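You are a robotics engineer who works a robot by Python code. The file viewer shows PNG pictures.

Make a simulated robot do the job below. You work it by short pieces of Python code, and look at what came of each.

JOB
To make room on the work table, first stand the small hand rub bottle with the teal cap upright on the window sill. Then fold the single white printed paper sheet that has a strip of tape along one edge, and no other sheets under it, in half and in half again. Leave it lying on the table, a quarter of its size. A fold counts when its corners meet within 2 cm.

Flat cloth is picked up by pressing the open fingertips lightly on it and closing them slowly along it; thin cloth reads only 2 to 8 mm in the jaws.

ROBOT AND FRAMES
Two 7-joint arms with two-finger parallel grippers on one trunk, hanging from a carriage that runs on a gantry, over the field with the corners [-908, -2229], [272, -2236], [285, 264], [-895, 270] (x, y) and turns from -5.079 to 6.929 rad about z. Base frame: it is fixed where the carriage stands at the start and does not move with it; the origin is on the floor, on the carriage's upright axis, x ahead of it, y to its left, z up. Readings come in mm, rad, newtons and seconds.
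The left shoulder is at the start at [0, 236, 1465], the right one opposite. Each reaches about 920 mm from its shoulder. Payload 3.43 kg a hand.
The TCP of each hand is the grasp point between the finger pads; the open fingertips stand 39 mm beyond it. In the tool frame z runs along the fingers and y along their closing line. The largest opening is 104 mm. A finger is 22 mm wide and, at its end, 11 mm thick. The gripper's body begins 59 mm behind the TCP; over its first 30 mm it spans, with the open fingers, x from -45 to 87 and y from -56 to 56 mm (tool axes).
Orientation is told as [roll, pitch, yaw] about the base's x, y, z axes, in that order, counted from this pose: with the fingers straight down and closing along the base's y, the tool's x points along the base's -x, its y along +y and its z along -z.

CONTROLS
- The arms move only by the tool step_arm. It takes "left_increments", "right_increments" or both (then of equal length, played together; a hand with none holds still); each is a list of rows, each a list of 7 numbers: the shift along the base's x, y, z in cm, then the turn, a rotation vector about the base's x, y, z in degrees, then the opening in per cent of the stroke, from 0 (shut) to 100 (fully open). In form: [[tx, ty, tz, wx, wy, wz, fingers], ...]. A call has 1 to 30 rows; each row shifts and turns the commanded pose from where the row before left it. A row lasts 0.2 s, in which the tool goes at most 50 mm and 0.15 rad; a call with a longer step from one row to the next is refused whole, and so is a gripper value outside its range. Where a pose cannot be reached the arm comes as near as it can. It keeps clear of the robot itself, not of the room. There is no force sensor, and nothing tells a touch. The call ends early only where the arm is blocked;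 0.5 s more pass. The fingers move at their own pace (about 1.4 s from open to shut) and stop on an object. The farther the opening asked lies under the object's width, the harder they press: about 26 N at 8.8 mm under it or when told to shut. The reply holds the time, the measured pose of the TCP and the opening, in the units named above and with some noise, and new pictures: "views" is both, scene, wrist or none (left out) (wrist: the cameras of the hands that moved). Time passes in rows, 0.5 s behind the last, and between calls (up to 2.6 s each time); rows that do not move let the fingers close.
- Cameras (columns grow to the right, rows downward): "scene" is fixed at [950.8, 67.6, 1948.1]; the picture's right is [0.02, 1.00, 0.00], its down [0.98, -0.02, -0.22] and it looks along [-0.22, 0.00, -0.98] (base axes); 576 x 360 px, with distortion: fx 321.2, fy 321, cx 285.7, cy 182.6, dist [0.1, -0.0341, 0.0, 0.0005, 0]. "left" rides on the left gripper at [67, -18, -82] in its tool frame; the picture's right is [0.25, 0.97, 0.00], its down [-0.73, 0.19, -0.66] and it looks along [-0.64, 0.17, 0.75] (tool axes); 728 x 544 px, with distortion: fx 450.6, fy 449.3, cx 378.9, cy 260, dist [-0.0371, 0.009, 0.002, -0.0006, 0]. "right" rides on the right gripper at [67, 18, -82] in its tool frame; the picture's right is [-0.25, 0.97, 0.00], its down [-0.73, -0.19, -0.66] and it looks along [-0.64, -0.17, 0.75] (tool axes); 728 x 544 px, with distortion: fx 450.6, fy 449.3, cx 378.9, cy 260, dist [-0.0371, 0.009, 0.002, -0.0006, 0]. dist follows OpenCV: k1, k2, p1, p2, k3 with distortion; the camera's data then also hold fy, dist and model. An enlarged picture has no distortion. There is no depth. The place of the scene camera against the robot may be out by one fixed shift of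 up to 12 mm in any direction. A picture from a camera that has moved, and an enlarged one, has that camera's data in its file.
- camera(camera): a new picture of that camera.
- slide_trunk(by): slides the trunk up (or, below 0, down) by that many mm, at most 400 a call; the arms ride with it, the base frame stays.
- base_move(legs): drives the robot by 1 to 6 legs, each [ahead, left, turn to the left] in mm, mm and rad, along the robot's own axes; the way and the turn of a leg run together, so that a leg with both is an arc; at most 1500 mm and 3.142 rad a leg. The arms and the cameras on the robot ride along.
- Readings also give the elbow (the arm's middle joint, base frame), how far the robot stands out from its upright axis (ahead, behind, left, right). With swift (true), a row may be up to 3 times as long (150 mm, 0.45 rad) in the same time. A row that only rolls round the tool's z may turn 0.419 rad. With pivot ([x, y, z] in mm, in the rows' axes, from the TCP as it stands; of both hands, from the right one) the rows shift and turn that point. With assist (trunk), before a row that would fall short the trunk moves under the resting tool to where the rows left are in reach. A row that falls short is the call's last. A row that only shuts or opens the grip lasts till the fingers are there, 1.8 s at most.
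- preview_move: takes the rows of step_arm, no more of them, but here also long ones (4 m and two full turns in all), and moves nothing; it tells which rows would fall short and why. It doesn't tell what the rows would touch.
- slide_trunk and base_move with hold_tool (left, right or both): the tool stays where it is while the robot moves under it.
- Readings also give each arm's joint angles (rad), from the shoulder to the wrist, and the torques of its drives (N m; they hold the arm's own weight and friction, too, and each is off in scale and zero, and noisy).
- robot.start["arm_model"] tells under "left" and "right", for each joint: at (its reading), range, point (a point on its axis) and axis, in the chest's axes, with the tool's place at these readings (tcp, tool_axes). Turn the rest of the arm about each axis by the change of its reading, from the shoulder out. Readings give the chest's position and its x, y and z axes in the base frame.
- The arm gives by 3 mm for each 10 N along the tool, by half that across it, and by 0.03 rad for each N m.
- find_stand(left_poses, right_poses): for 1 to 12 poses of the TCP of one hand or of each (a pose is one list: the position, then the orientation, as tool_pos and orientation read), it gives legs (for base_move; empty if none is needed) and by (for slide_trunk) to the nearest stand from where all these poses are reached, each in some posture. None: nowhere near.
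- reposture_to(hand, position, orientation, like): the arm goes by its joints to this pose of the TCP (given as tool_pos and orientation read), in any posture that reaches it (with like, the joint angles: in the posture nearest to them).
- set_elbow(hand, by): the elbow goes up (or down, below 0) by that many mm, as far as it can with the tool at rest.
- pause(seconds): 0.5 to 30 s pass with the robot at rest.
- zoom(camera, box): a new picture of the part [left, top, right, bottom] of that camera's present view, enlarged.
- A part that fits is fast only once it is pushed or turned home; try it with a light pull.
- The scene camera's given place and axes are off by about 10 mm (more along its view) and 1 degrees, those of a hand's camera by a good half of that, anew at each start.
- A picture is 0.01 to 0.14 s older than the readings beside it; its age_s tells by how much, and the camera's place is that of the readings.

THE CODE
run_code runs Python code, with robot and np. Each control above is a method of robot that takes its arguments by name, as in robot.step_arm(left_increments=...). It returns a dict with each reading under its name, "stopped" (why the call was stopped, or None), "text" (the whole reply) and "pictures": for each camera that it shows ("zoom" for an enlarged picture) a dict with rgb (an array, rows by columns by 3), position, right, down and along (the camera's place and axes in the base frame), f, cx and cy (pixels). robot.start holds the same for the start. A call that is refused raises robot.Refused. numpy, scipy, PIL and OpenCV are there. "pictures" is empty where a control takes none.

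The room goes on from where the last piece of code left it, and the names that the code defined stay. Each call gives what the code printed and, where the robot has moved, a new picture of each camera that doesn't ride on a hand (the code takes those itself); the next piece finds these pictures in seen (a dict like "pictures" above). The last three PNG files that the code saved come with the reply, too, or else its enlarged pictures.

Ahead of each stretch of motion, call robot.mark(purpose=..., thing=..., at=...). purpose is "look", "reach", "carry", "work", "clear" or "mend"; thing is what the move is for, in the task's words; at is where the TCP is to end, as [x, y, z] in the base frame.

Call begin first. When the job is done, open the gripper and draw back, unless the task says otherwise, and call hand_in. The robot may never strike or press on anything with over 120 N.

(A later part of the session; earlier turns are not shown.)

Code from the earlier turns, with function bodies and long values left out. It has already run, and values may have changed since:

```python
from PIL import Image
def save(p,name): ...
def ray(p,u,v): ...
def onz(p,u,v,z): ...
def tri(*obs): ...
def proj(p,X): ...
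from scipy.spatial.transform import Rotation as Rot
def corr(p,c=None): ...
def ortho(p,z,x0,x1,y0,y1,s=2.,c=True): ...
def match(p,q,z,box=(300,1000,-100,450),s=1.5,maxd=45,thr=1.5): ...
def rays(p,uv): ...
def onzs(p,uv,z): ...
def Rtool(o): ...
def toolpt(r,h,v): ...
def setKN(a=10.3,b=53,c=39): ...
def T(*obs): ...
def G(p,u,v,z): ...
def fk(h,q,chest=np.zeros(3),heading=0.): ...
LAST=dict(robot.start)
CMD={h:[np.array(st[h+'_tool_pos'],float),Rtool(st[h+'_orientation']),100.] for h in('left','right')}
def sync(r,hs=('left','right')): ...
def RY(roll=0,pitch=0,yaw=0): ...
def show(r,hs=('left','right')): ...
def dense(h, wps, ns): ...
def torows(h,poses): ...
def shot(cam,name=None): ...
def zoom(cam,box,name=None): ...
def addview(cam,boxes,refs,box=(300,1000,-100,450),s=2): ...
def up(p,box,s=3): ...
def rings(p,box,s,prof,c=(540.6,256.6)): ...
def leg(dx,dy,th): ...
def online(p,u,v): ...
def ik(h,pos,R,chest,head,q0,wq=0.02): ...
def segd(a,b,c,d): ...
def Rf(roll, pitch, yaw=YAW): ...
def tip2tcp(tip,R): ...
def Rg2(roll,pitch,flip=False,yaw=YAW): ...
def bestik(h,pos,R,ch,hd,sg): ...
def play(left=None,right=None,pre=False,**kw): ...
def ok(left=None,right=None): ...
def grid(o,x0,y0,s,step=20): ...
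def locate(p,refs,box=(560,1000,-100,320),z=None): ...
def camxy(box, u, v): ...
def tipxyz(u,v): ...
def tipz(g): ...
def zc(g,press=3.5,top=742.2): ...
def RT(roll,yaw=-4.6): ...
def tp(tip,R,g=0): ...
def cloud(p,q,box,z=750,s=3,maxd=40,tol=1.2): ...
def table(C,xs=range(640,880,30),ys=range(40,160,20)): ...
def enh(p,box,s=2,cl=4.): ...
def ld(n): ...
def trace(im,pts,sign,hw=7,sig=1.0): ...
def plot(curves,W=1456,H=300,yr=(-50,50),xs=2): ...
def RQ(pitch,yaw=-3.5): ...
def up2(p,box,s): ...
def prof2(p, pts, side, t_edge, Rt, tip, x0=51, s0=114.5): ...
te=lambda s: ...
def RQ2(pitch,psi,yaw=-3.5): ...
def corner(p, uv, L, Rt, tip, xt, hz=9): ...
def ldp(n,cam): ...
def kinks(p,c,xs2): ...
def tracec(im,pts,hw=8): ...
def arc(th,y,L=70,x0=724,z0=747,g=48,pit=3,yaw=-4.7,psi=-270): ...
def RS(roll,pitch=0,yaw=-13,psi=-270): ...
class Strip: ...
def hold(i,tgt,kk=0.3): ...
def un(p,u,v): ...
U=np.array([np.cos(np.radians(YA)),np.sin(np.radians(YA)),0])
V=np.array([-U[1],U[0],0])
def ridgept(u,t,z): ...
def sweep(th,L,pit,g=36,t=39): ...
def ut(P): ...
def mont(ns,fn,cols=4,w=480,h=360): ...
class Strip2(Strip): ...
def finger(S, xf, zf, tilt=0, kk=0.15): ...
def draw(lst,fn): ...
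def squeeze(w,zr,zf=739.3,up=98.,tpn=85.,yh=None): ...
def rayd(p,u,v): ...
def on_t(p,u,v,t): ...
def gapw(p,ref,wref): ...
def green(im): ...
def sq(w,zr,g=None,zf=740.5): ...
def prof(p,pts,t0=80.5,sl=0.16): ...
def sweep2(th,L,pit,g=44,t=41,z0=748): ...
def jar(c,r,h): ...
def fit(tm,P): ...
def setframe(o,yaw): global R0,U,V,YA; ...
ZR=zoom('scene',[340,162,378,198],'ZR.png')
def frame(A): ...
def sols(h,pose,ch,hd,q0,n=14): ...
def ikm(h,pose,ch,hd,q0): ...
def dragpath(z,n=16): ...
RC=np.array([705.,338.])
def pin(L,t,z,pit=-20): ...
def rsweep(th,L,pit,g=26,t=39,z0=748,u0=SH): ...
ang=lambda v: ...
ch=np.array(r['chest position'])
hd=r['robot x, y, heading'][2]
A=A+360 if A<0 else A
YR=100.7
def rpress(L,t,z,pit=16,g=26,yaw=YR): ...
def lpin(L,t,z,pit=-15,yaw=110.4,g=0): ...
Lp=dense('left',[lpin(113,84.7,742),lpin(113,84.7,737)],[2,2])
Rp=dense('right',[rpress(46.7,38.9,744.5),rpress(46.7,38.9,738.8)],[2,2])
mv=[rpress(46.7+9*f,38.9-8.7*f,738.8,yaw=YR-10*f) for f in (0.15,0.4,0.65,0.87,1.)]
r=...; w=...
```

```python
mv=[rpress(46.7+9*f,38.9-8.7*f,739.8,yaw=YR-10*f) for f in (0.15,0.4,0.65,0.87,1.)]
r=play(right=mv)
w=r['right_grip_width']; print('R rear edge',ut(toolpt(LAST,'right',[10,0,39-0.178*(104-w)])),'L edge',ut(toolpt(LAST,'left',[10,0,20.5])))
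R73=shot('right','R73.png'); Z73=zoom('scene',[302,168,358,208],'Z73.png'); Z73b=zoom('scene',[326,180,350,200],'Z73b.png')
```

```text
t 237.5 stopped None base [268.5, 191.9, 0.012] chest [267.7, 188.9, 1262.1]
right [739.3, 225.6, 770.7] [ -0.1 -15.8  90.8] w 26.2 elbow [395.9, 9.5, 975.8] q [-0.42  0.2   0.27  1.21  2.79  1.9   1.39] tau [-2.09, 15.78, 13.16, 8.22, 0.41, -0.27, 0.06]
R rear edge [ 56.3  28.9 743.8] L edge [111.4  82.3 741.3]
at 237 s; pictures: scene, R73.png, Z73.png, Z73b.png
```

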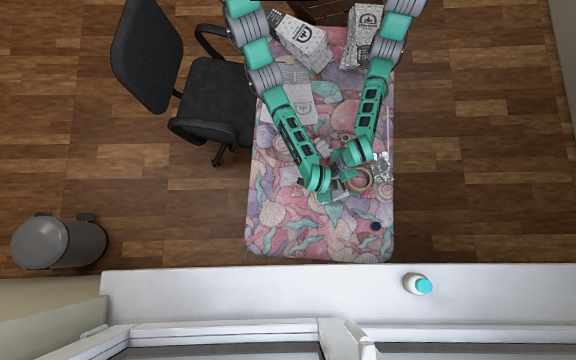

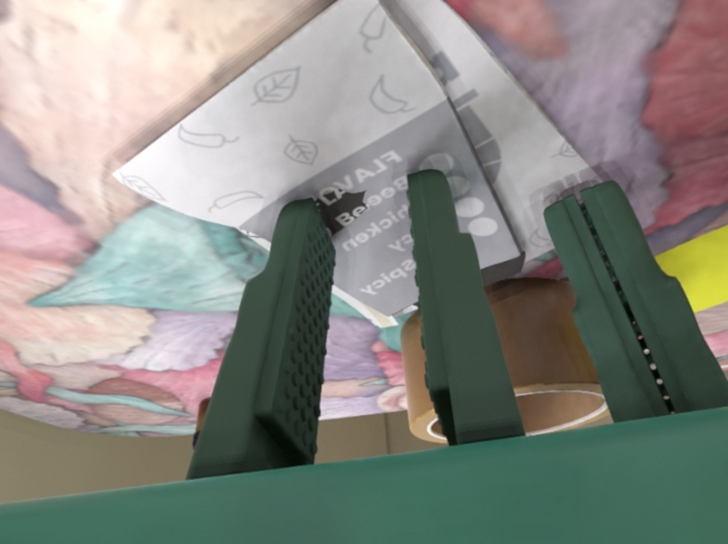

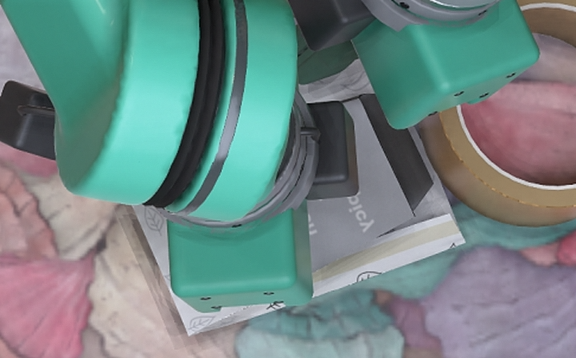

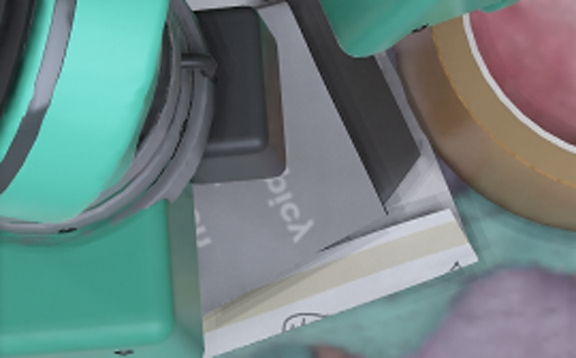

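```python
L73=shot('left','L73.png'); ZR2_=zoom('scene',[340,162,378,198],'ZR2.png')
Dw=G(Z73,466,243,748)[:2]; Ow=G(Z73,188,336,752)[:2]
print('D',Dw,'open end',Ow,'N?',G(L73,355,150,742))
print('roll right/bottom edge then',G(ZR,412,170,788),G(ZR,289,293,788))
Image.fromarray(np.hstack([ZR['rgb'],ZR2_['rgb']]).astype(np.uint8)).save('a.png')
```

```text
D [757.8 309.3] open end [794.4 190.2] N? [657.1 265.9 742. ]
roll right/bottom edge then [707.1 383.6 788. ] [751.9 334.8 788. ]
at 237 s; pictures: L73.png, ZR2.png, a.png
```

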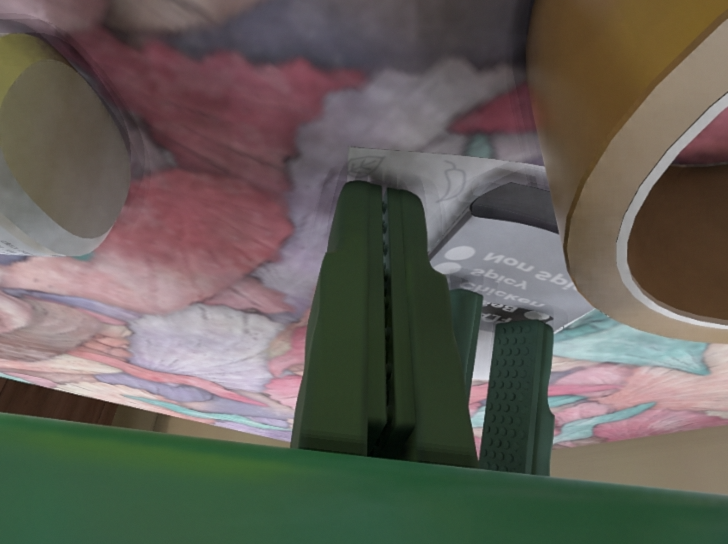

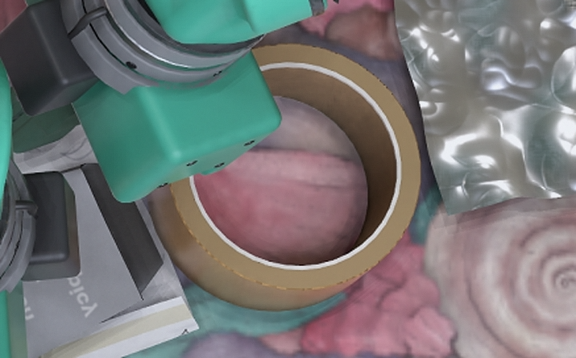

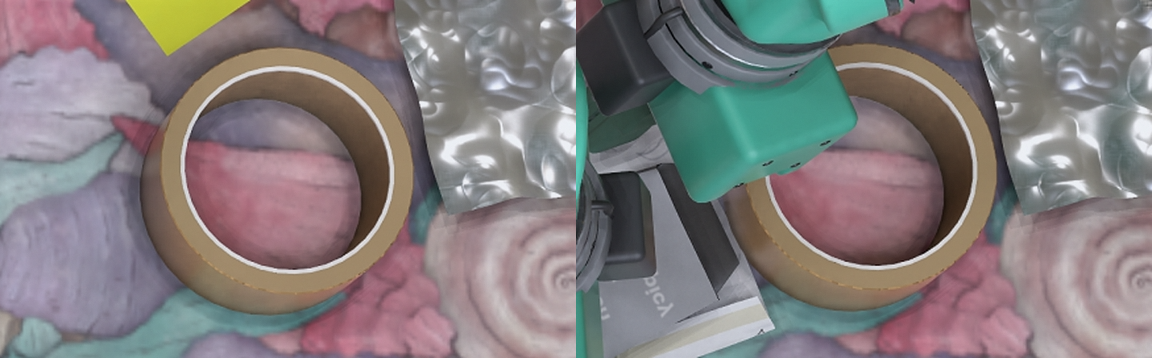

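```python
P=np.array([[794.4,190.2],[655.1,265.9],[757.8,309.3]]); o,yw,res=fit(np.array([[0,0],[124.3,97.5],[126.5,-14.]]),P); print(o,yw,res); setframe(o,yw); A=yw
RC2=RC+[-1.3,3.]; print('roll',ut(np.r_[RC2,0]))
for nm,(u,v),z in (('B',(414,216),760),('tab',(433,184),755),('M',(360,96),757),('D',(466,243),748)): print(nm,ut(G(Z73,u,v,z)))
print('R cmd rear edge',ut(CMD['right'][0]+CMD['right'][1]@[10,0,25.3]),'L cmd edge',ut(CMD['left'][0]+CMD['left'][1]@[10,0,20.5]))
Pin=CMD['left'][0]+CMD['left'][1]@np.array([10,-4.5,20.5])      # outer finger's front edge (tool -y is the outer side)
print('pin',ut(Pin), CMD['left'][1][:,1]@V)
def spread(w,yaw,g=None,roll=-2.,pit=-15,z=737.):
    R=RS(roll,pit,yaw,-180); p=np.array([Pin[0],Pin[1],z])
    return (p-R@np.array([10,-4.5-w/2,39-0.178*(104-w)]),R,(w if g is None else g)/1.04)
t_=spread(26,A+10); print('inner finger',ut(t_[0]+t_[1]@[10,17.5,25.1]))
e=ut(CMD['right'][0]+CMD['right'][1]@[10,0,25.3])
Rp=dense('right',[rpress(e[0],e[1],748,yaw=91),rpress(e[0]-10,e[1]-6,750,pit=18,yaw=97)],[2,2])
Lp=[spread(0,110.4+(A+10-110.4)*f,roll=-2*f) for f in (0,0.3,0.7,1)]
Lq=[spread(w,A+10,g) for w,g in ((0,5),(5,10),(10,15),(15,20),(20,20))]
ok(left=Lp+Lq+[spread(32,A+10)],right=Rp+[Rp[-1]]*6)
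```

```text
[794.06000864 189.06109464] 113.0065044925386 [[-0.3 -1.1]
 [ 0.6 -0.5]
 [-0.3  1.7]]
roll [175.2  23.8   0. ]
B [107.3   4.7 760. ]
tab [121.9  14.  755. ]
M [110.5  60.4 757. ]
D [124.8 -13.6 748. ]
R cmd rear edge [ 52.   38.5 739.8] L cmd edge [113.1  88.6 737. ]
pin [113.3  93.1 737. ] -0.9989654135287657
inner finger [119.4  58.7 738.2]
every row is in reach
at 237 s; pictures: scene
```

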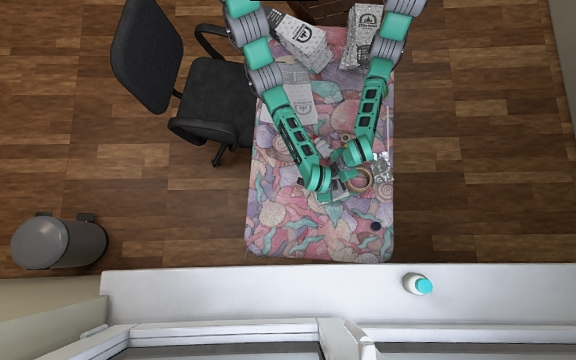

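```python
Pin=ridgept(104.5,88.5,737)
R0p=rpress(e[0],e[1],739.8,yaw=90.7)
Lp=[(CMD['left'][0]+[0,0,6.5],CMD['left'][1],0),spread(0,116.5,roll=-1,z=744.5),spread(0,A+10,z=743),spread(0,A+10),spread(0,A+10),spread(0,A+10),spread(0,A+10)]
Lp+=[spread(w,A+10,g) for w,g in ((0,5),(5,10),(10,14),(14,18),(18,22),(22,22))]
Rp=[tuple(CMD['right'])]*3+dense('right',[rpress(e[0],e[1],748,yaw=91),rpress(40,30,751,pit=18,yaw=97)],[2,2])
# the right draws back before the left turns toward it
Rp=dense('right',[rpress(e[0],e[1],747,yaw=91),rpress(40,30,751,pit=18,yaw=97)],[1,2])
Lp=[tuple(CMD['left'])]*3+Lp[:5]+Lp[7:]
if ok(left=Lp,right=Rp+[Rp[-1]]*(len(Lp)-len(Rp))):
    robot.mark(purpose='work',thing='corners of the paper sheet, brought together',at=[float(x) for x in Lp[-1][0]])
    r=play(left=Lp,right=Rp)
    R74=shot('right','R74.png'); L74=shot('left','L74.png'); Z74=zoom('scene',[302,168,358,208],'Z74.png')
```

```text
every row is in reach
t 240.9 stopped None base [268.5, 191.9, 0.012] chest [267.5, 189.0, 1262.1]
left [688.3, 255.3, 767.4] [  1.7 -15.  -57.4] w 21.1 elbow [294.9, 416.2, 957.0] q [-0.33 -0.26  0.48  1.51  2.72  1.81  1.9 ] tau [-0.29, 5.52, 8.93, 7.55, -0.26, -0.21, -0.23]
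right [750.6, 215.0, 778.4] [ -0.4 -18.   97.2] w 27.4 elbow [408.7, 7.0, 980.1] q [-0.38  0.23  0.27  1.17  2.82  1.94  1.22] tau [-0.89, 18.69, 15.21, 9.72, 0.42, 0.18, -0.03]
at 241 s; pictures: scene, R74.png, L74.png, Z74.png
```

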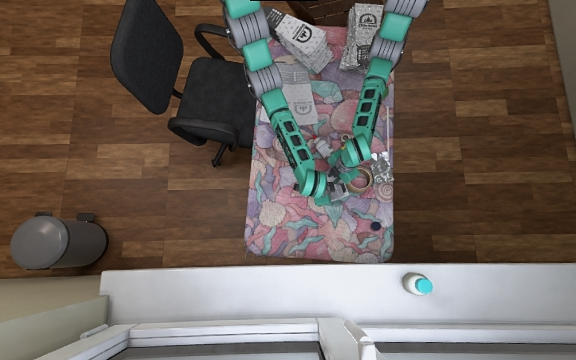

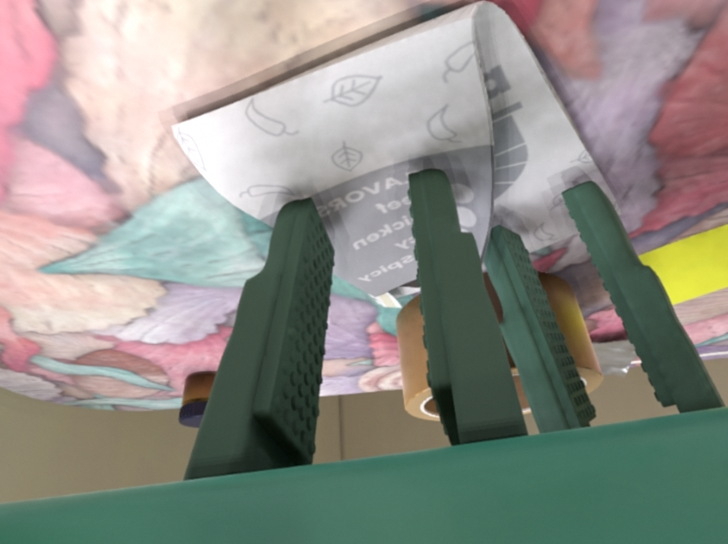

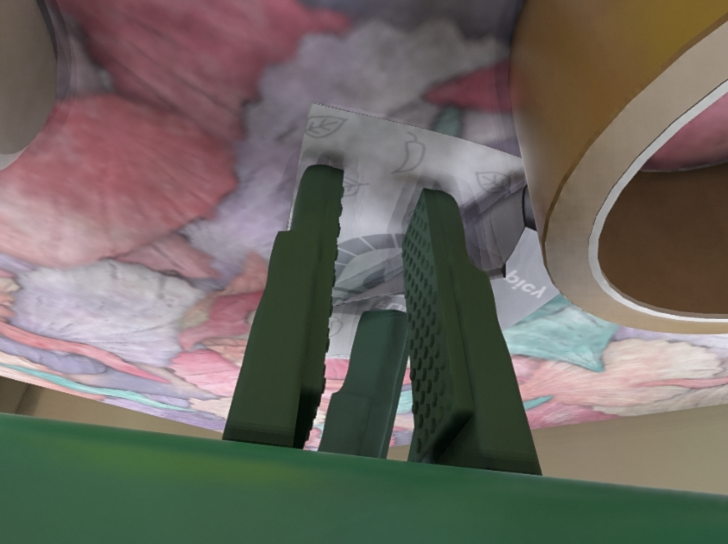

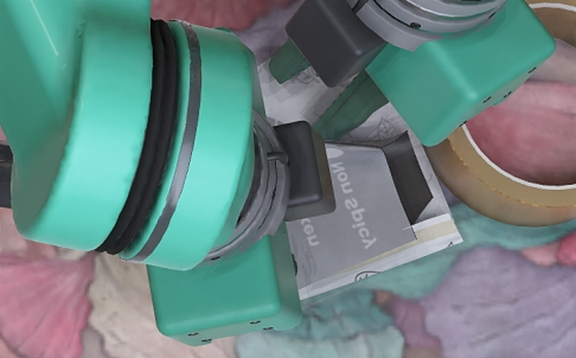

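```python
ZR74=zoom('right',[330,240,450,330],'ZR74.png'); Z74b=zoom('scene',[328,182,350,200],'Z74b.png'); ZL74=zoom('left',[440,150,600,330],'ZL74.png')
```

```text
at 241 s; pictures: ZR74.png, Z74b.png, ZL74.png
```

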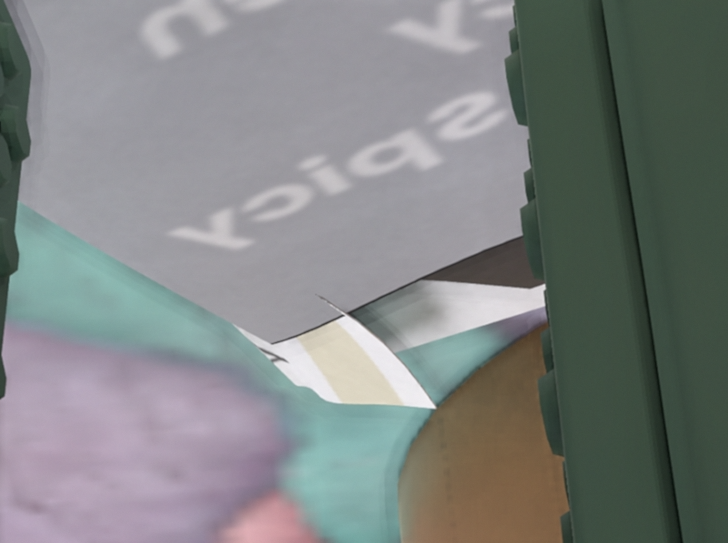

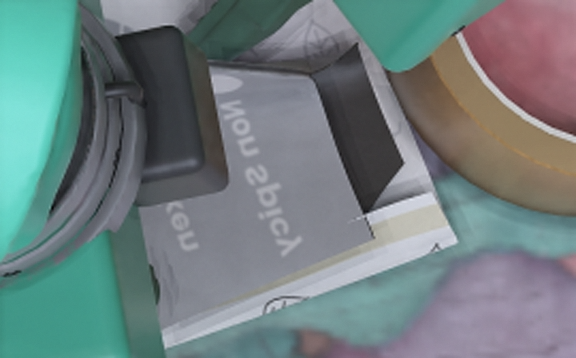

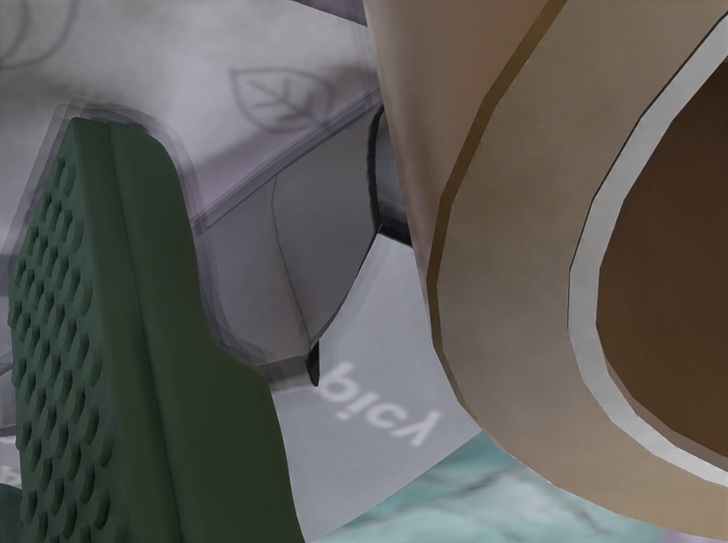

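```python
for nm,obs in dict(B=((ZR74,272,343),(Z74b,374,238)),D=((ZR74,335,402),(Z74b,457,242)),flap=((ZR74,435,408),(Z74b,432,191)),tab=((ZR74,545,288),(Z74b,404,164)),M=((ZL74,314,360),(Z74b,312,78))).items():
    P_,e_=T(*obs); print(nm,ut(P_),e_)
print('A',ut(G(Z74b,367,213,748)),'N',ut(G(L74,311,103,742)-[2,0,0]))
print('ridge',[ut(G(R74,173,126,z)) for z in (745,752,760)],[ut(G(R74,478,3,z)) for z in (745,752,760)])
w=LAST['left_grip_width']
for s_ in (-1,1): print('L finger',ut(toolpt(LAST,'left',[10,s_*(w/2+4.5),39-0.178*(104-w)])),'R finger',ut(toolpt(LAST,'right',[10,s_*19,25.3])))
```

```text
B [106.3  -3.3 750.3] [0.0, 0.0]
D [125.7 -10.5 745. ] [1.7, 1.7]
flap [1.236e+02 7.000e-01 7.501e+02] [0.1, 0.1]
tab [122.5  10.5 743.7] [0.6, 0.6]
M [107.1  35.2 762.9] [0.1, 0.1]
A [108.    2.8 748. ] N [121.3 100.1 742. ]
ridge [array([ 1.80e+00, -5.00e-01,  7.45e+02]), array([ -1.7,   5.4, 752. ]), array([ -5.5,  12.1, 760. ])] [array([ 14.4,  76.3, 745. ]), array([ 10. ,  76.4, 752. ]), array([  5.1,  76.4, 760. ])]
L finger [103.1  86.1 741. ] R finger [ 34.   11.9 751.4]
L finger [108.4  56.5 741.8] R finger [ 44.4  48.4 751.1]
at 241 s; pictures: none, as the robot has not moved
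```

```python
Rp=[rpress(40+8*f,30-1*f,z,pit=17.5-1.5*f,yaw=97-2*f) for f,z in ((0.2,749),(0.5,747),(0.8,745.3),(1.,744),(1.,741),(1.,739.5),(1.,739.5))]
if ok(right=Rp):
    r=play(right=Rp)
    R75=shot('right','R75.png'); Z75=zoom('scene',[302,168,358,208],'Z75.png'); Z75b=zoom('scene',[328,182,350,200],'Z75b.png')
    for s_ in (-1,1): print('R finger',ut(toolpt(LAST,'right',[10,s_*19,25.3])))
```

```text
every row is in reach
t 242.5 stopped None base [268.5, 191.9, 0.012] chest [267.6, 188.9, 1262.2]
right [749.6, 223.4, 773.0] [ -0.1 -16.2  95.1] w 26.8 elbow [408.7, 16.1, 980.0] q [-0.4   0.24  0.26  1.15  2.8   1.9   1.29] tau [-1.64, 15.78, 12.4, 7.59, 0.32, -0.23, 0.04]
R finger [ 40.7  10.2 745.9]
R finger [ 52.4  46.3 745.9]
at 243 s; pictures: scene, R75.png, Z75.png, Z75b.png
```

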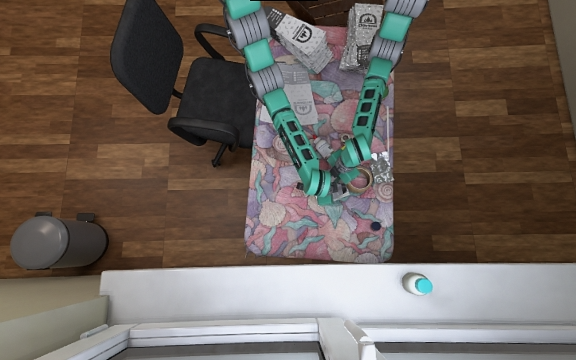

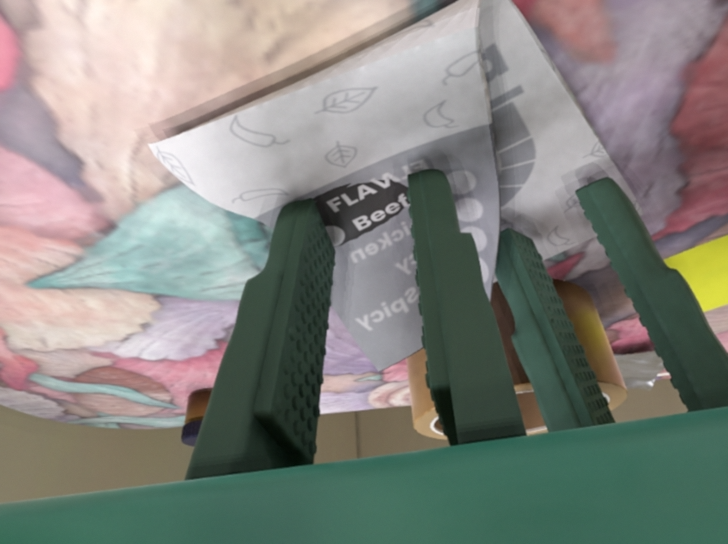

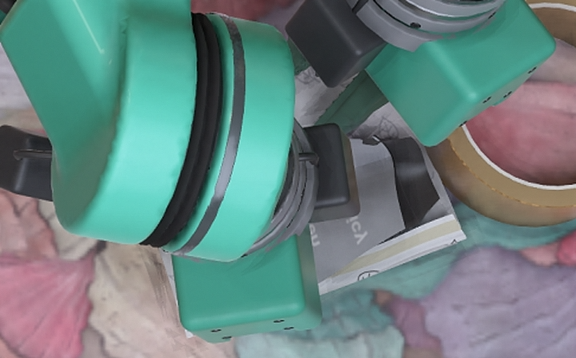

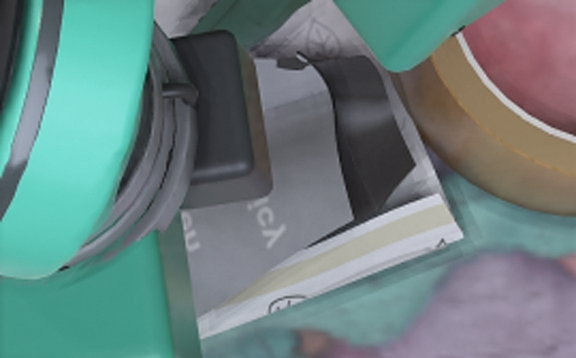

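```python
YG=118.
def rollgrip(c,z,g,pit=-12,yaw=YG):
    v=np.array([-np.sin(np.radians(yaw)),np.cos(np.radians(yaw))])
    p=np.r_[np.array(c)+41.8*v,z]+np.array([0.,0,0]); R=RS(0,pit,yaw,-180)
    # p: point on the finger axis at the height of the roll's upper half
    return (p-(39-0.178*(104-1.04*g)-14)*R[:,2],R,g)
p0,Rl,g0=CMD['left']
wps=[(p0+np.array([0,0,8])+4*V,Rl,14),(p0+np.array([0,0,42])+12*V+2*U,RS(0,-13,121,-180),18),tp(ridgept(135,76,803),RS(0,-12,YG,-180),26),rollgrip(RC2,814,28)]
Lp=dense('left',wps,[2,2,2,3])
print(ut(wps[-1][0]))
if ok(left=Lp):
    robot.mark(purpose='reach',thing='tape roll, as a weight for the paper sheet',at=[float(x) for x in Lp[-1][0]])
    r=play(left=Lp)
    L76=shot('left','L76.png'); R76=shot('right','R76.png'); Z76=zoom('scene',[302,168,358,208],'Z76.png')
```

```text
[173.9  65.6 825.4]
every row is in reach
t 245.1 stopped None base [268.5, 191.9, 0.012] chest [267.6, 188.8, 1262.1]
left [667.5, 323.5, 825.5] [  0.  -11.7 -62.2] w 28.7 elbow [280.5, 424.1, 962.6] q [-0.17 -0.38  0.62  1.62  2.56  2.15  1.51] tau [-1.06, 8.13, 12.58, 12.18, 0.31, 0.16, -0.17]
at 245 s; pictures: scene, L76.png, R76.png, Z76.png
```

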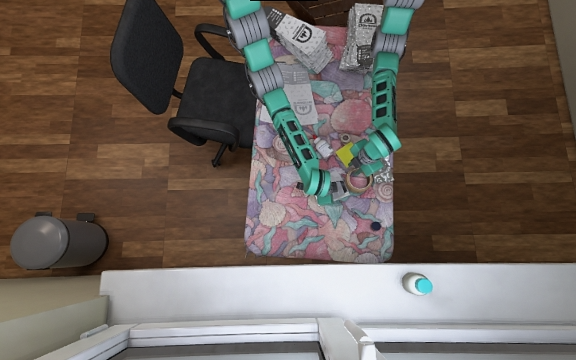

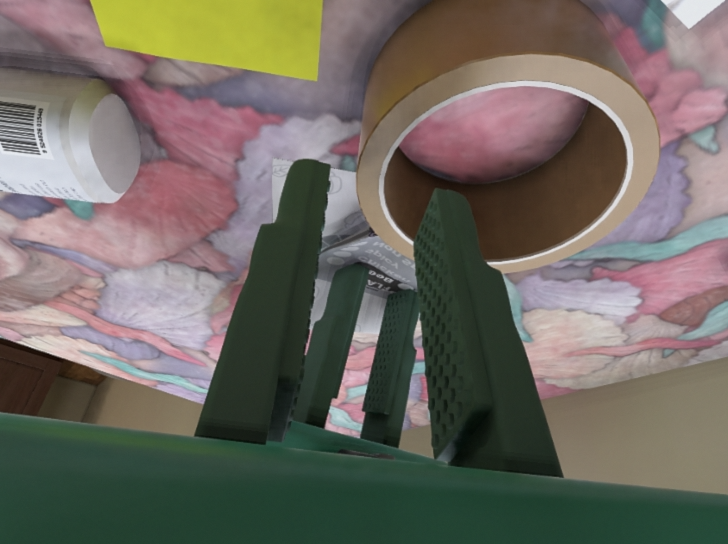

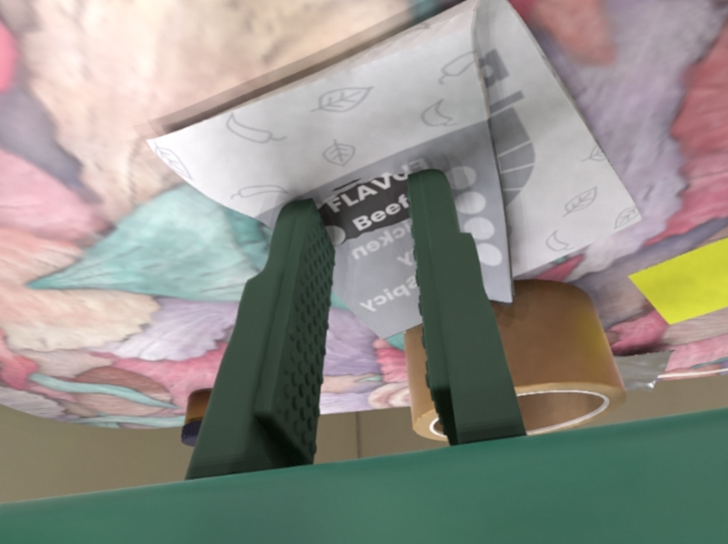

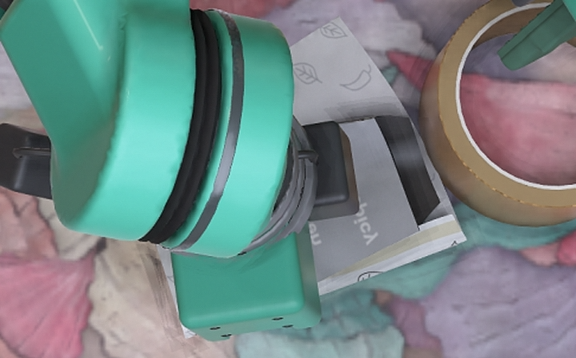

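```python
import inspect
L77=shot('left','L77.png');R77=shot('right','R77.png');Z77=zoom('scene',[302,168,358,208],'Z77.png')
```

```text
at 245 s; pictures: L77.png, R77.png, Z77.png
```

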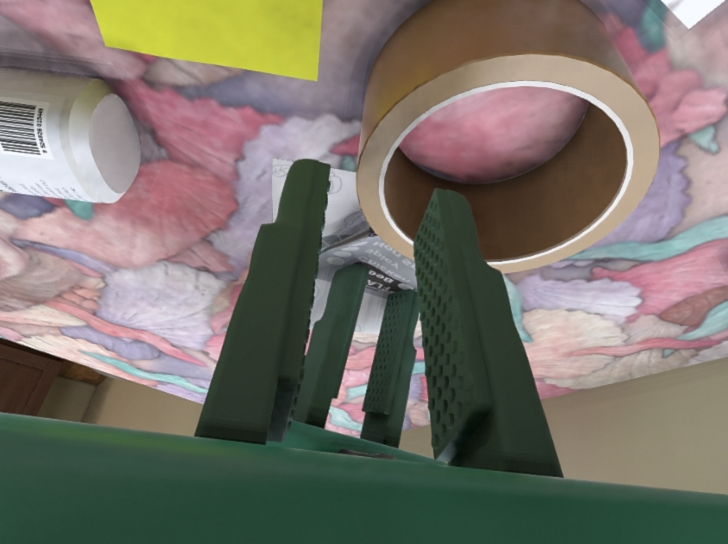

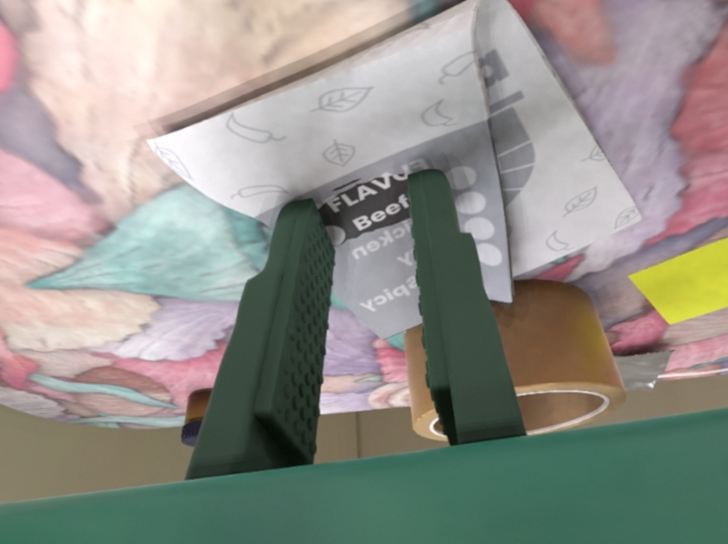

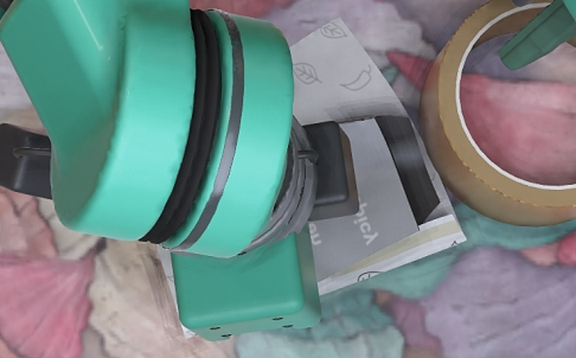

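```python
Z78=zoom('scene',[332,178,352,200],'Z78.png')
Z79=zoom('right',[320,260,540,380],'Z79.png')
for p in (Z78,Z79): print(p['rgb'].shape)
im=Image.open('Z78.png'); im.resize((im.width*2,im.height*2),Image.BICUBIC).save('Z78b.png')
```

```text
(358, 576, 3)
(543, 728, 3)
at 245 s; pictures: Z78.png, Z79.png, Z78b.png
```

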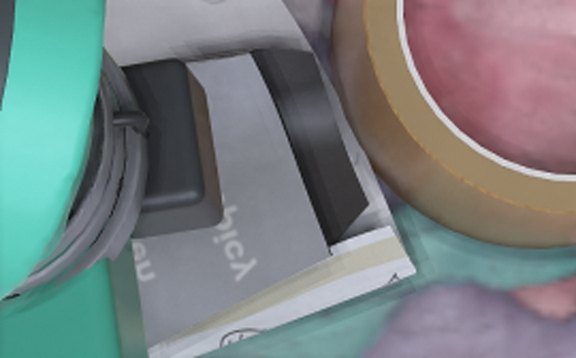

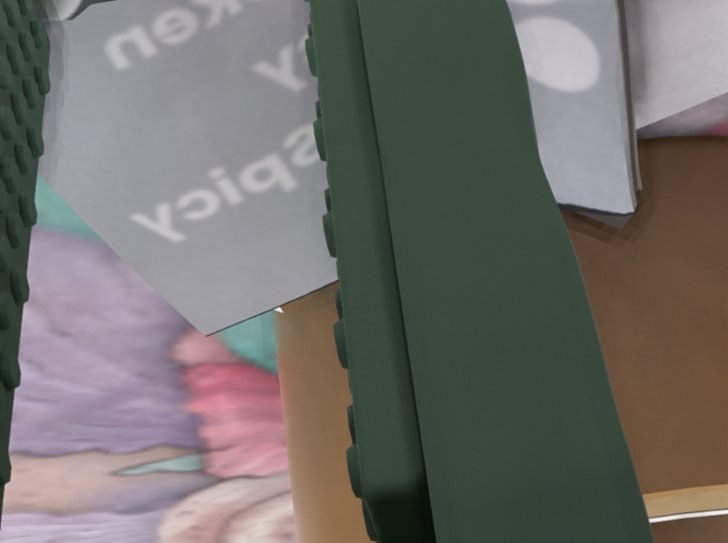

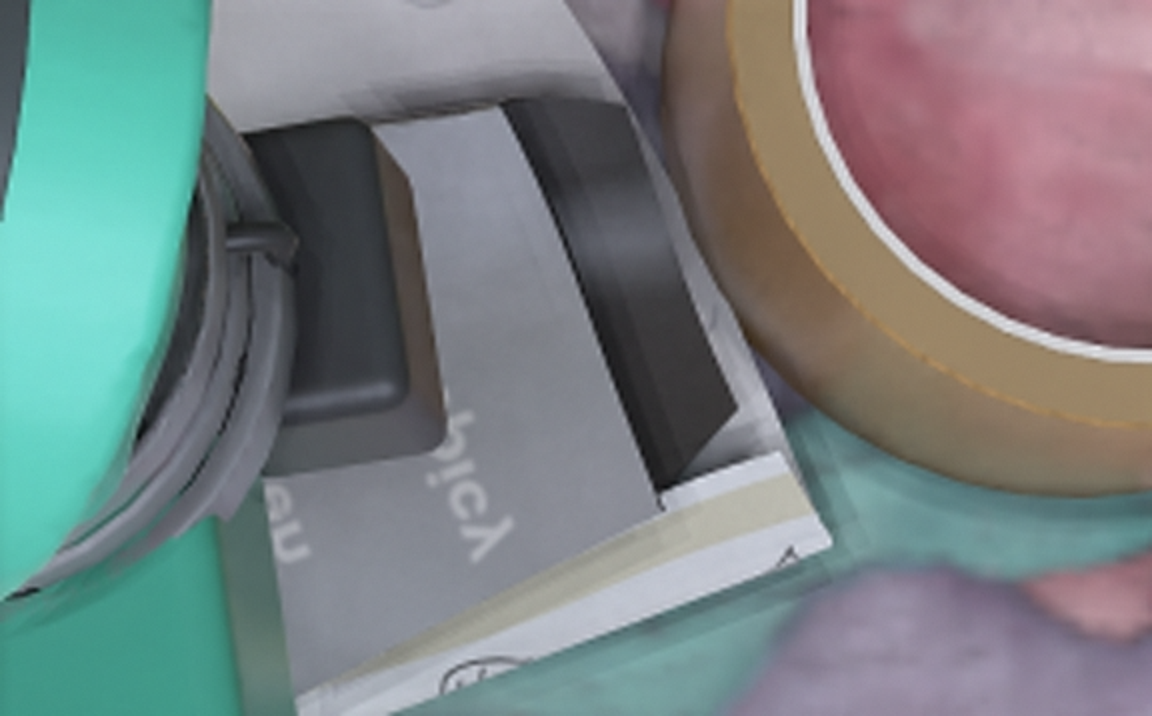

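```python
B,e=T((Z78,331,255),(Z79,206,335));print('B',B,e,ut(B))
M,e=T((Z78,250,53),(Z79,635,212));print('M',M,e,ut(M))
A_,e=T((Z78,368,204),(Z79,283,312));print('tab',A_,e,ut(A_))
A2,e=T((Z78,312,52),(Z79,622,229));print('tab2',A2,e,ut(A2))
for z in (740,743,746,750): print(z,'D',ut(G(Z78,416,272,z)),'flap',ut(G(Z78,390,226,z)))
Nn,e=T((Z77,340,17),(R77,641,220));print('N',Nn,e,ut(Nn))
for px in [(148,141),(478,0)]: print(ut(G(R77,*px,750)))
```

```text
B [754.5 287.2 763.2] [0.1, 0.1] [105.8  -1.9 763.2]
M [706.7 271.6 762.9] [0.5, 0.5] [110.1  48.2 762.9]
tab [744.  297.2 757.7] [2.3, 2.3] [119.1   3.8 757.7]
tab2 [705.6 287.1 757.2] [0.4, 0.4] [124.8  43.1 757.2]
740 D [127.7 -11.8 740. ] flap [1.271e+02 5.000e-01 7.400e+02]
743 D [126.9 -12.  743. ] flap [1.264e+02 3.000e-01 7.430e+02]
746 D [126.2 -12.2 746. ] flap [1.257e+02 1.000e-01 7.460e+02]
750 D [125.2 -12.6 750. ] flap [ 1.246e+02 -3.000e-01  7.500e+02]
N [657.9 263.5 742.5] [0.9, 0.9] [121.7  96.2 742.5]
[  1.6   1.2 750. ]
[ 15.4  76.  750. ]
at 245 s; pictures: none, as the robot has not moved
```

```python
print(ut([705,338,740]),ut([*RC2,740]))
g1=rollgrip(RC2,771,28)
robot.mark(purpose='reach',thing='tape roll (weight for the folded paper sheet)',at=[float(v) for v in g1[0]])
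P=dense('left',[g1],[4])+[(g1[0],g1[1],0)]
if ok(left=P):
    r=play(left=P)
    L78=shot('left','L78.png');Z80=zoom('scene',[322,152,382,204],'Z80.png')
```

```text
[171.9  23.8 740. ] [175.2  23.8 740. ]
every row is in reach
t 247.4 stopped None base [268.5, 191.9, 0.012] chest [267.6, 188.8, 1262.1]
left [666.7, 324.3, 780.5] [  0.  -11.7 -62.2] w 12.3 elbow [272.2, 422.9, 956.7] q [-0.17 -0.36  0.54  1.58  2.64  2.    1.58] tau [-0.8, 7.88, 12.74, 11.71, 0.28, 0.1, -0.17]
at 247 s; pictures: scene, L78.png, Z80.png
```

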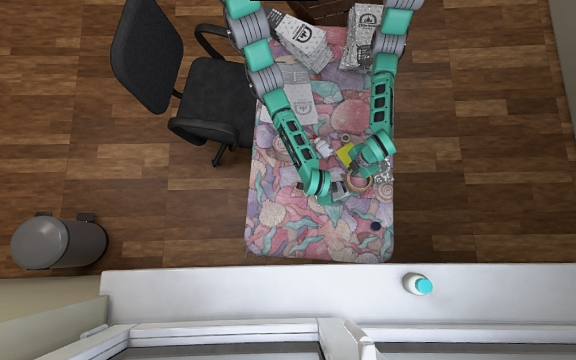

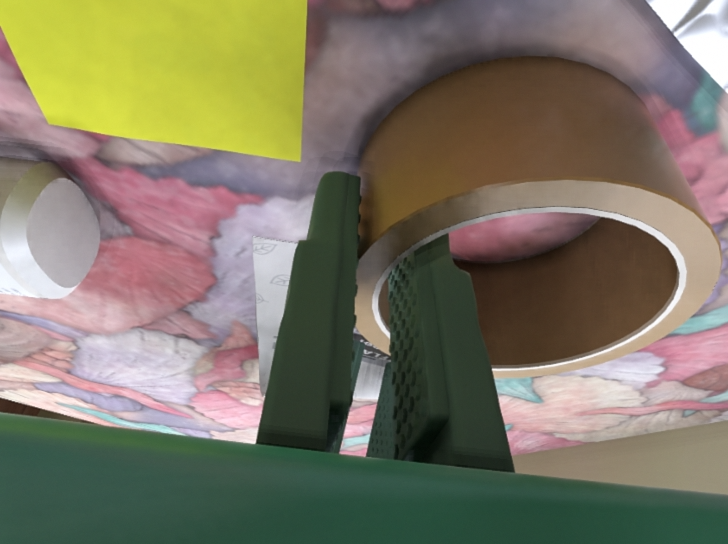

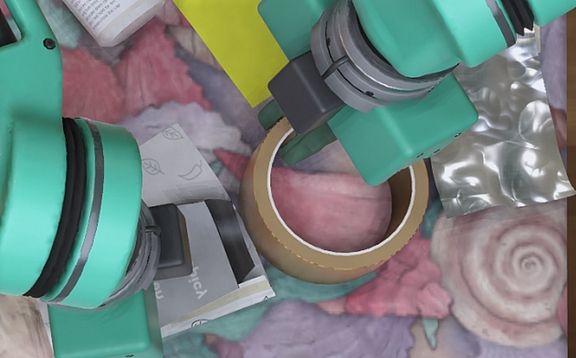

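```python
def ringfit(p,z,guess,r=37.3,rng=6,cor=True):
    # find the white inner rim in an ortho picture
    s=4.; x0,y0=guess[0]-60,guess[1]-60
    O=ortho(p,z,x0,x0+120,y0,y0+120,s=s,c=cor).astype(float)
    W=O.min(2)
    best=None
    th=np.linspace(0,2*np.pi,180,endpoint=False)
    from scipy.ndimage import map_coordinates as mc
    for dx in np.arange(-rng,rng+.01,.25):
        for dy in np.arange(-rng,rng+.01,.25):
            def ring(rr): return mc(W,[(60+dx+rr*np.cos(th))*s,(60+dy+rr*np.sin(th))*s],order=1)
            sc=np.mean(ring(r+.6)-.5*(ring(r+3.6)+ring(r-2.4)))
            if best is None or sc>best[0]: best=(sc,guess[0]+dx,guess[1]+dy)
    return np.round(best,2),O
b,O=ringfit(Z80,788,RC2);print('now',b)
S0=dict(robot.start['pictures']['scene']); 
for k in ('position','right','down','along'): S0[k]=np.array(S0[k],float)
Sn=shot('scene')
print({k:v for k,v in Sn.items() if k!='rgb'})
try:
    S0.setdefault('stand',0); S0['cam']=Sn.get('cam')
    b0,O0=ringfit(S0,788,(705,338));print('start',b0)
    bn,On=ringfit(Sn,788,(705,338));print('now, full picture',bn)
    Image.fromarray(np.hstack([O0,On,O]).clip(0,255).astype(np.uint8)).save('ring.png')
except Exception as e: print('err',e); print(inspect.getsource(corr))
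```

```text
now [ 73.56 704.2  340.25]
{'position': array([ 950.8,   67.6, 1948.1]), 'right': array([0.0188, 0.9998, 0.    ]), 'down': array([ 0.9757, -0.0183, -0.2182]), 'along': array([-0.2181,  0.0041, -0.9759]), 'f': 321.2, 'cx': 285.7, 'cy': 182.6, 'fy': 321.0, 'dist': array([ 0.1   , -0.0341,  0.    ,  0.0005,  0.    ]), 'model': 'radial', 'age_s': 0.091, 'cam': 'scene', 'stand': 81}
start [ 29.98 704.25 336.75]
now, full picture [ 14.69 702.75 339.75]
at 247 s; pictures: ring.png
```

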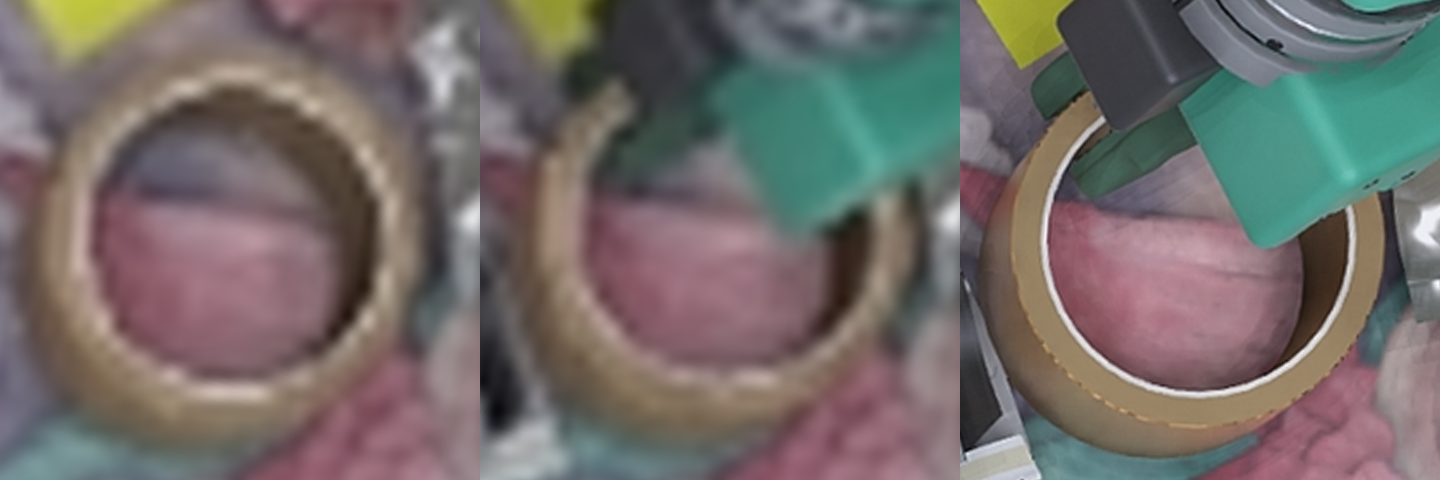

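```python
RC3=np.array([704.2,340.3,739.8]); RORIG=np.array([705.3,337.4,739.8])
pg,Rg=CMD['left'][0].copy(),CMD['left'][1].copy()
def rollat(u,t,z,th,g=0):
    Q=Rot.from_rotvec(np.radians(th)*np.r_[V[:2],0]).as_matrix()
    c=ridgept(u,t,0); c[2]=z
    return (c+Q@(pg-RC3),Q@Rg,g)
u0,t0,_=ut(RC3)
W=[rollat(u0+1,t0,757,0),rollat(u0-14,t0-2,770,0.5),rollat(127,19,768,1.5),rollat(126,18.5,756,2.3),rollat(129.5,16,743.2,2.5)]
print(np.linalg.norm((ridgept(129.5,16,0)-RORIG)[:2]), W[-1][0], W[-1][1][:,2])
robot.mark(purpose='carry',thing='tape roll (weight for the folded paper sheet)',at=[float(v) for v in W[-1][0]])
P=dense('left',W,[2,2,3,2,4])
if ok(left=P):
    r=play(left=P)
    L79=shot('left','L79.png');R79=shot('right','R79.png');Z81=zoom('scene',[316,160,372,204],'Z81.png')
```

```text
42.43947072081819 [689.44632726 286.93739379 785.79238097] [ 0.11420705 -0.22266622 -0.96818206]
every row is in reach
t 250.4 stopped None base [268.5, 191.9, 0.012] chest [267.6, 188.8, 1262.1]
left [689.5, 285.2, 785.6] [ -0.5 -14.2 -62.2] w 12.3 elbow [300.1, 419.5, 959.3] q [-0.23 -0.26  0.52  1.51  2.69  1.96  1.66] tau [-0.47, 9.02, 13.62, 11.74, 0.25, 0.17, -0.25]
at 250 s; pictures: scene, L79.png, R79.png, Z81.png
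```

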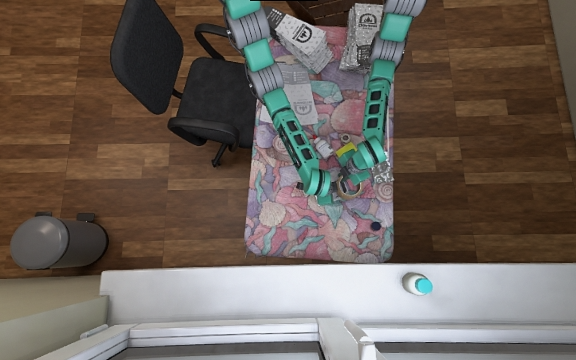

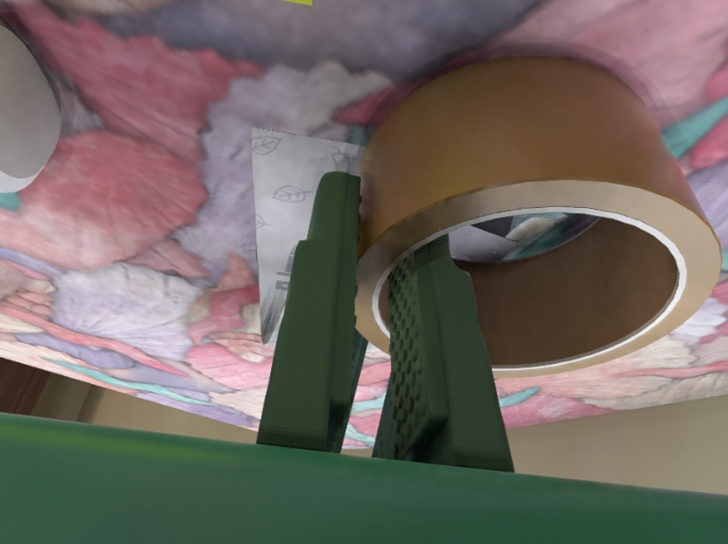

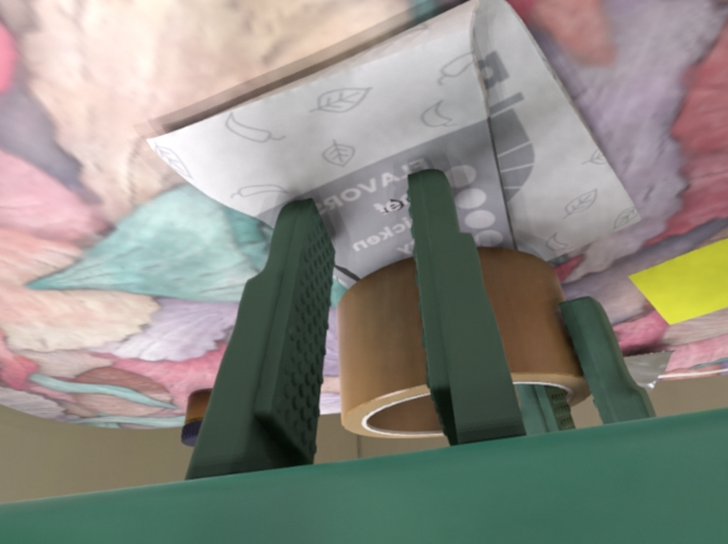

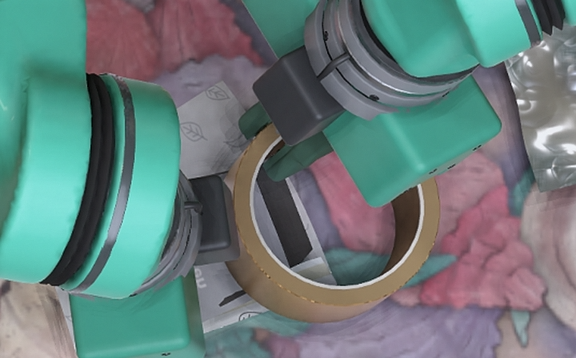

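```python
Z82=zoom('scene',[334,182,356,202],'Z82.png')
Z83=zoom('left',[440,195,610,290],'Z83.png')
b,O=ringfit(Z81,791.5,ridgept(129.5,16,0)[:2]);print('ring',b,ut([b[1],b[2],790]))
im=Image.open('Z82.png'); im.resize((im.width*2,im.height*2),Image.BICUBIC).save('Z82b.png')
```

```text
ring [ 69.75 727.72 302.76] [130.6  16.6 790. ]
at 250 s; pictures: Z82.png, Z83.png, Z82b.png
```

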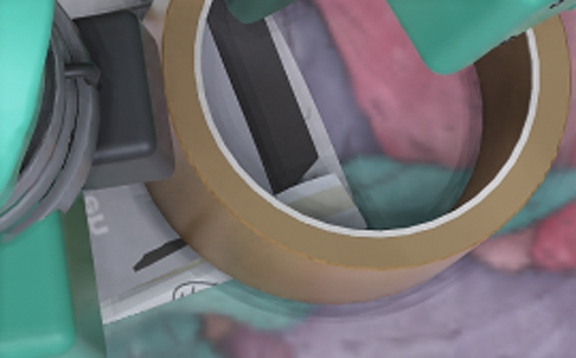

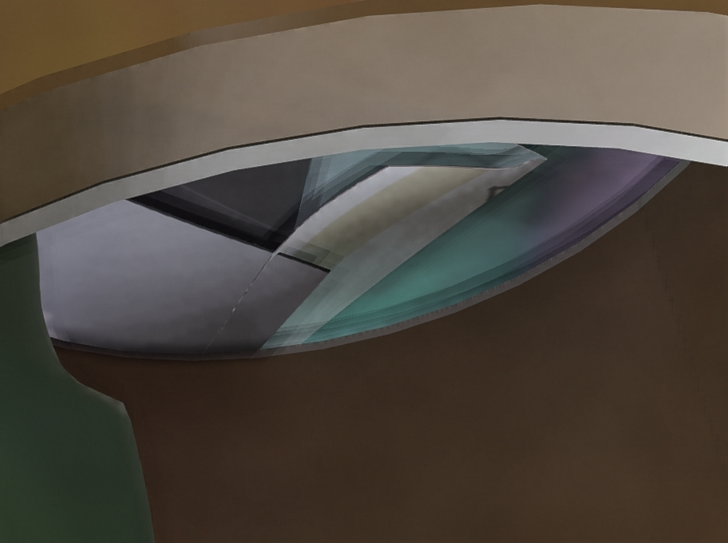

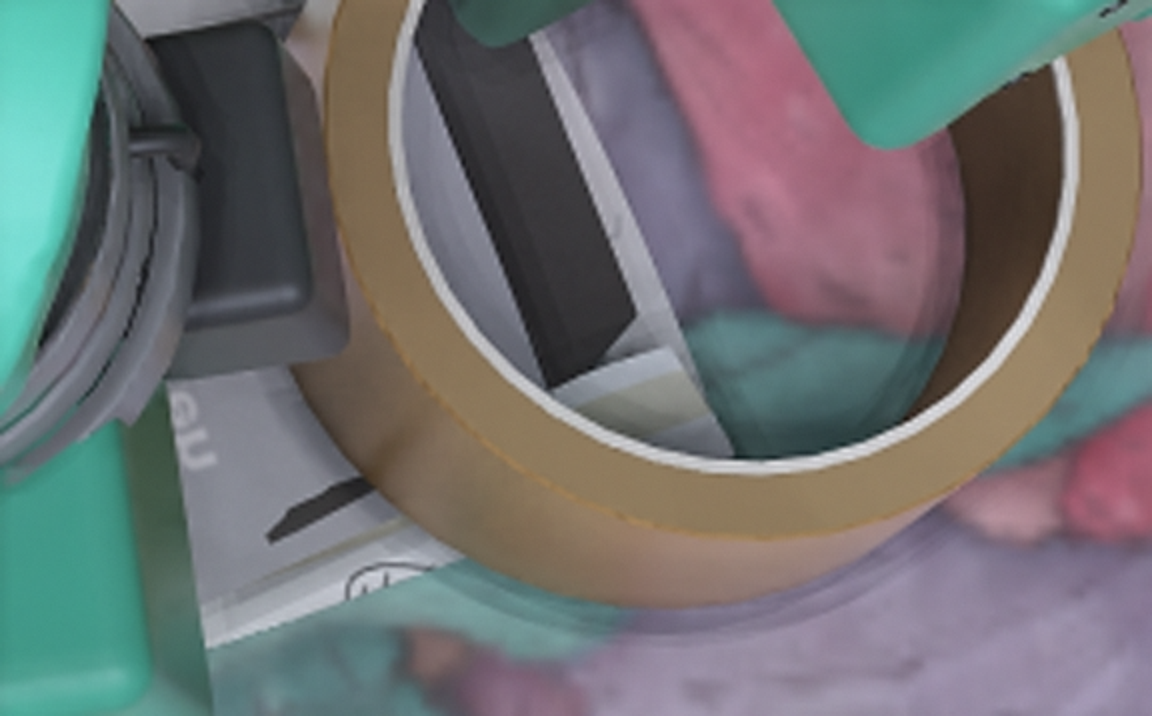

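```python
for z in (741,743,745,747):
    print(z,'B',ut(G(Z83,331,271,z)),'D',ut(G(Z83,546,157,z)),'flapend',ut(G(Z83,385,167,z)), ut(G(Z83,500,167,z)))
for z in (742,745):
    print(z,'scene tab',ut(G(Z82,318,157,z)),'flap',ut(G(Z82,335,174,z)),'Bedge',ut(G(Z82,275,194,z)),ut(G(Z82,208,20,z)),'wide edge',ut(G(Z82,367,227,z)),ut(G(Z82,273,18,z)))
print(T((Z83,275,252),(Z82,275,194)))
```

```text
741 B [106.1  -7.1 741. ] D [126.5 -14.3 741. ] flapend [120.2  -3.1 741. ] [123.9 -11.7 741. ]
743 B [108.2  -5.4 743. ] D [128.2 -12.6 743. ] flapend [122.1  -1.5 743. ] [125.7 -10.  743. ]
745 B [110.3  -3.8 745. ] D [130.  -10.8 745. ] flapend [1.239e+02 1.000e-01 7.450e+02] [127.6  -8.3 745. ]
747 B [112.5  -2.1 747. ] D [131.7  -8.9 747. ] flapend [125.8   1.7 747. ] [129.3  -6.5 747. ]
742 scene tab [123.8   7.2 742. ] flap [125.6   1.9 742. ] Bedge [110.6   3.5 742. ] [115.   47.5 742. ] wide edge [126.7 -12.4 742. ] [129.3  41.5 742. ]
745 scene tab [123.    6.9 745. ] flap [124.8   1.6 745. ] Bedge [109.9   3.3 745. ] [114.3  47.1 745. ] wide edge [125.9 -12.7 745. ] [128.5  41.2 745. ]
(array([748.5, 289.5, 744.9]), [0.7, 0.7])
at 250 s; pictures: none, as the robot has not moved
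```

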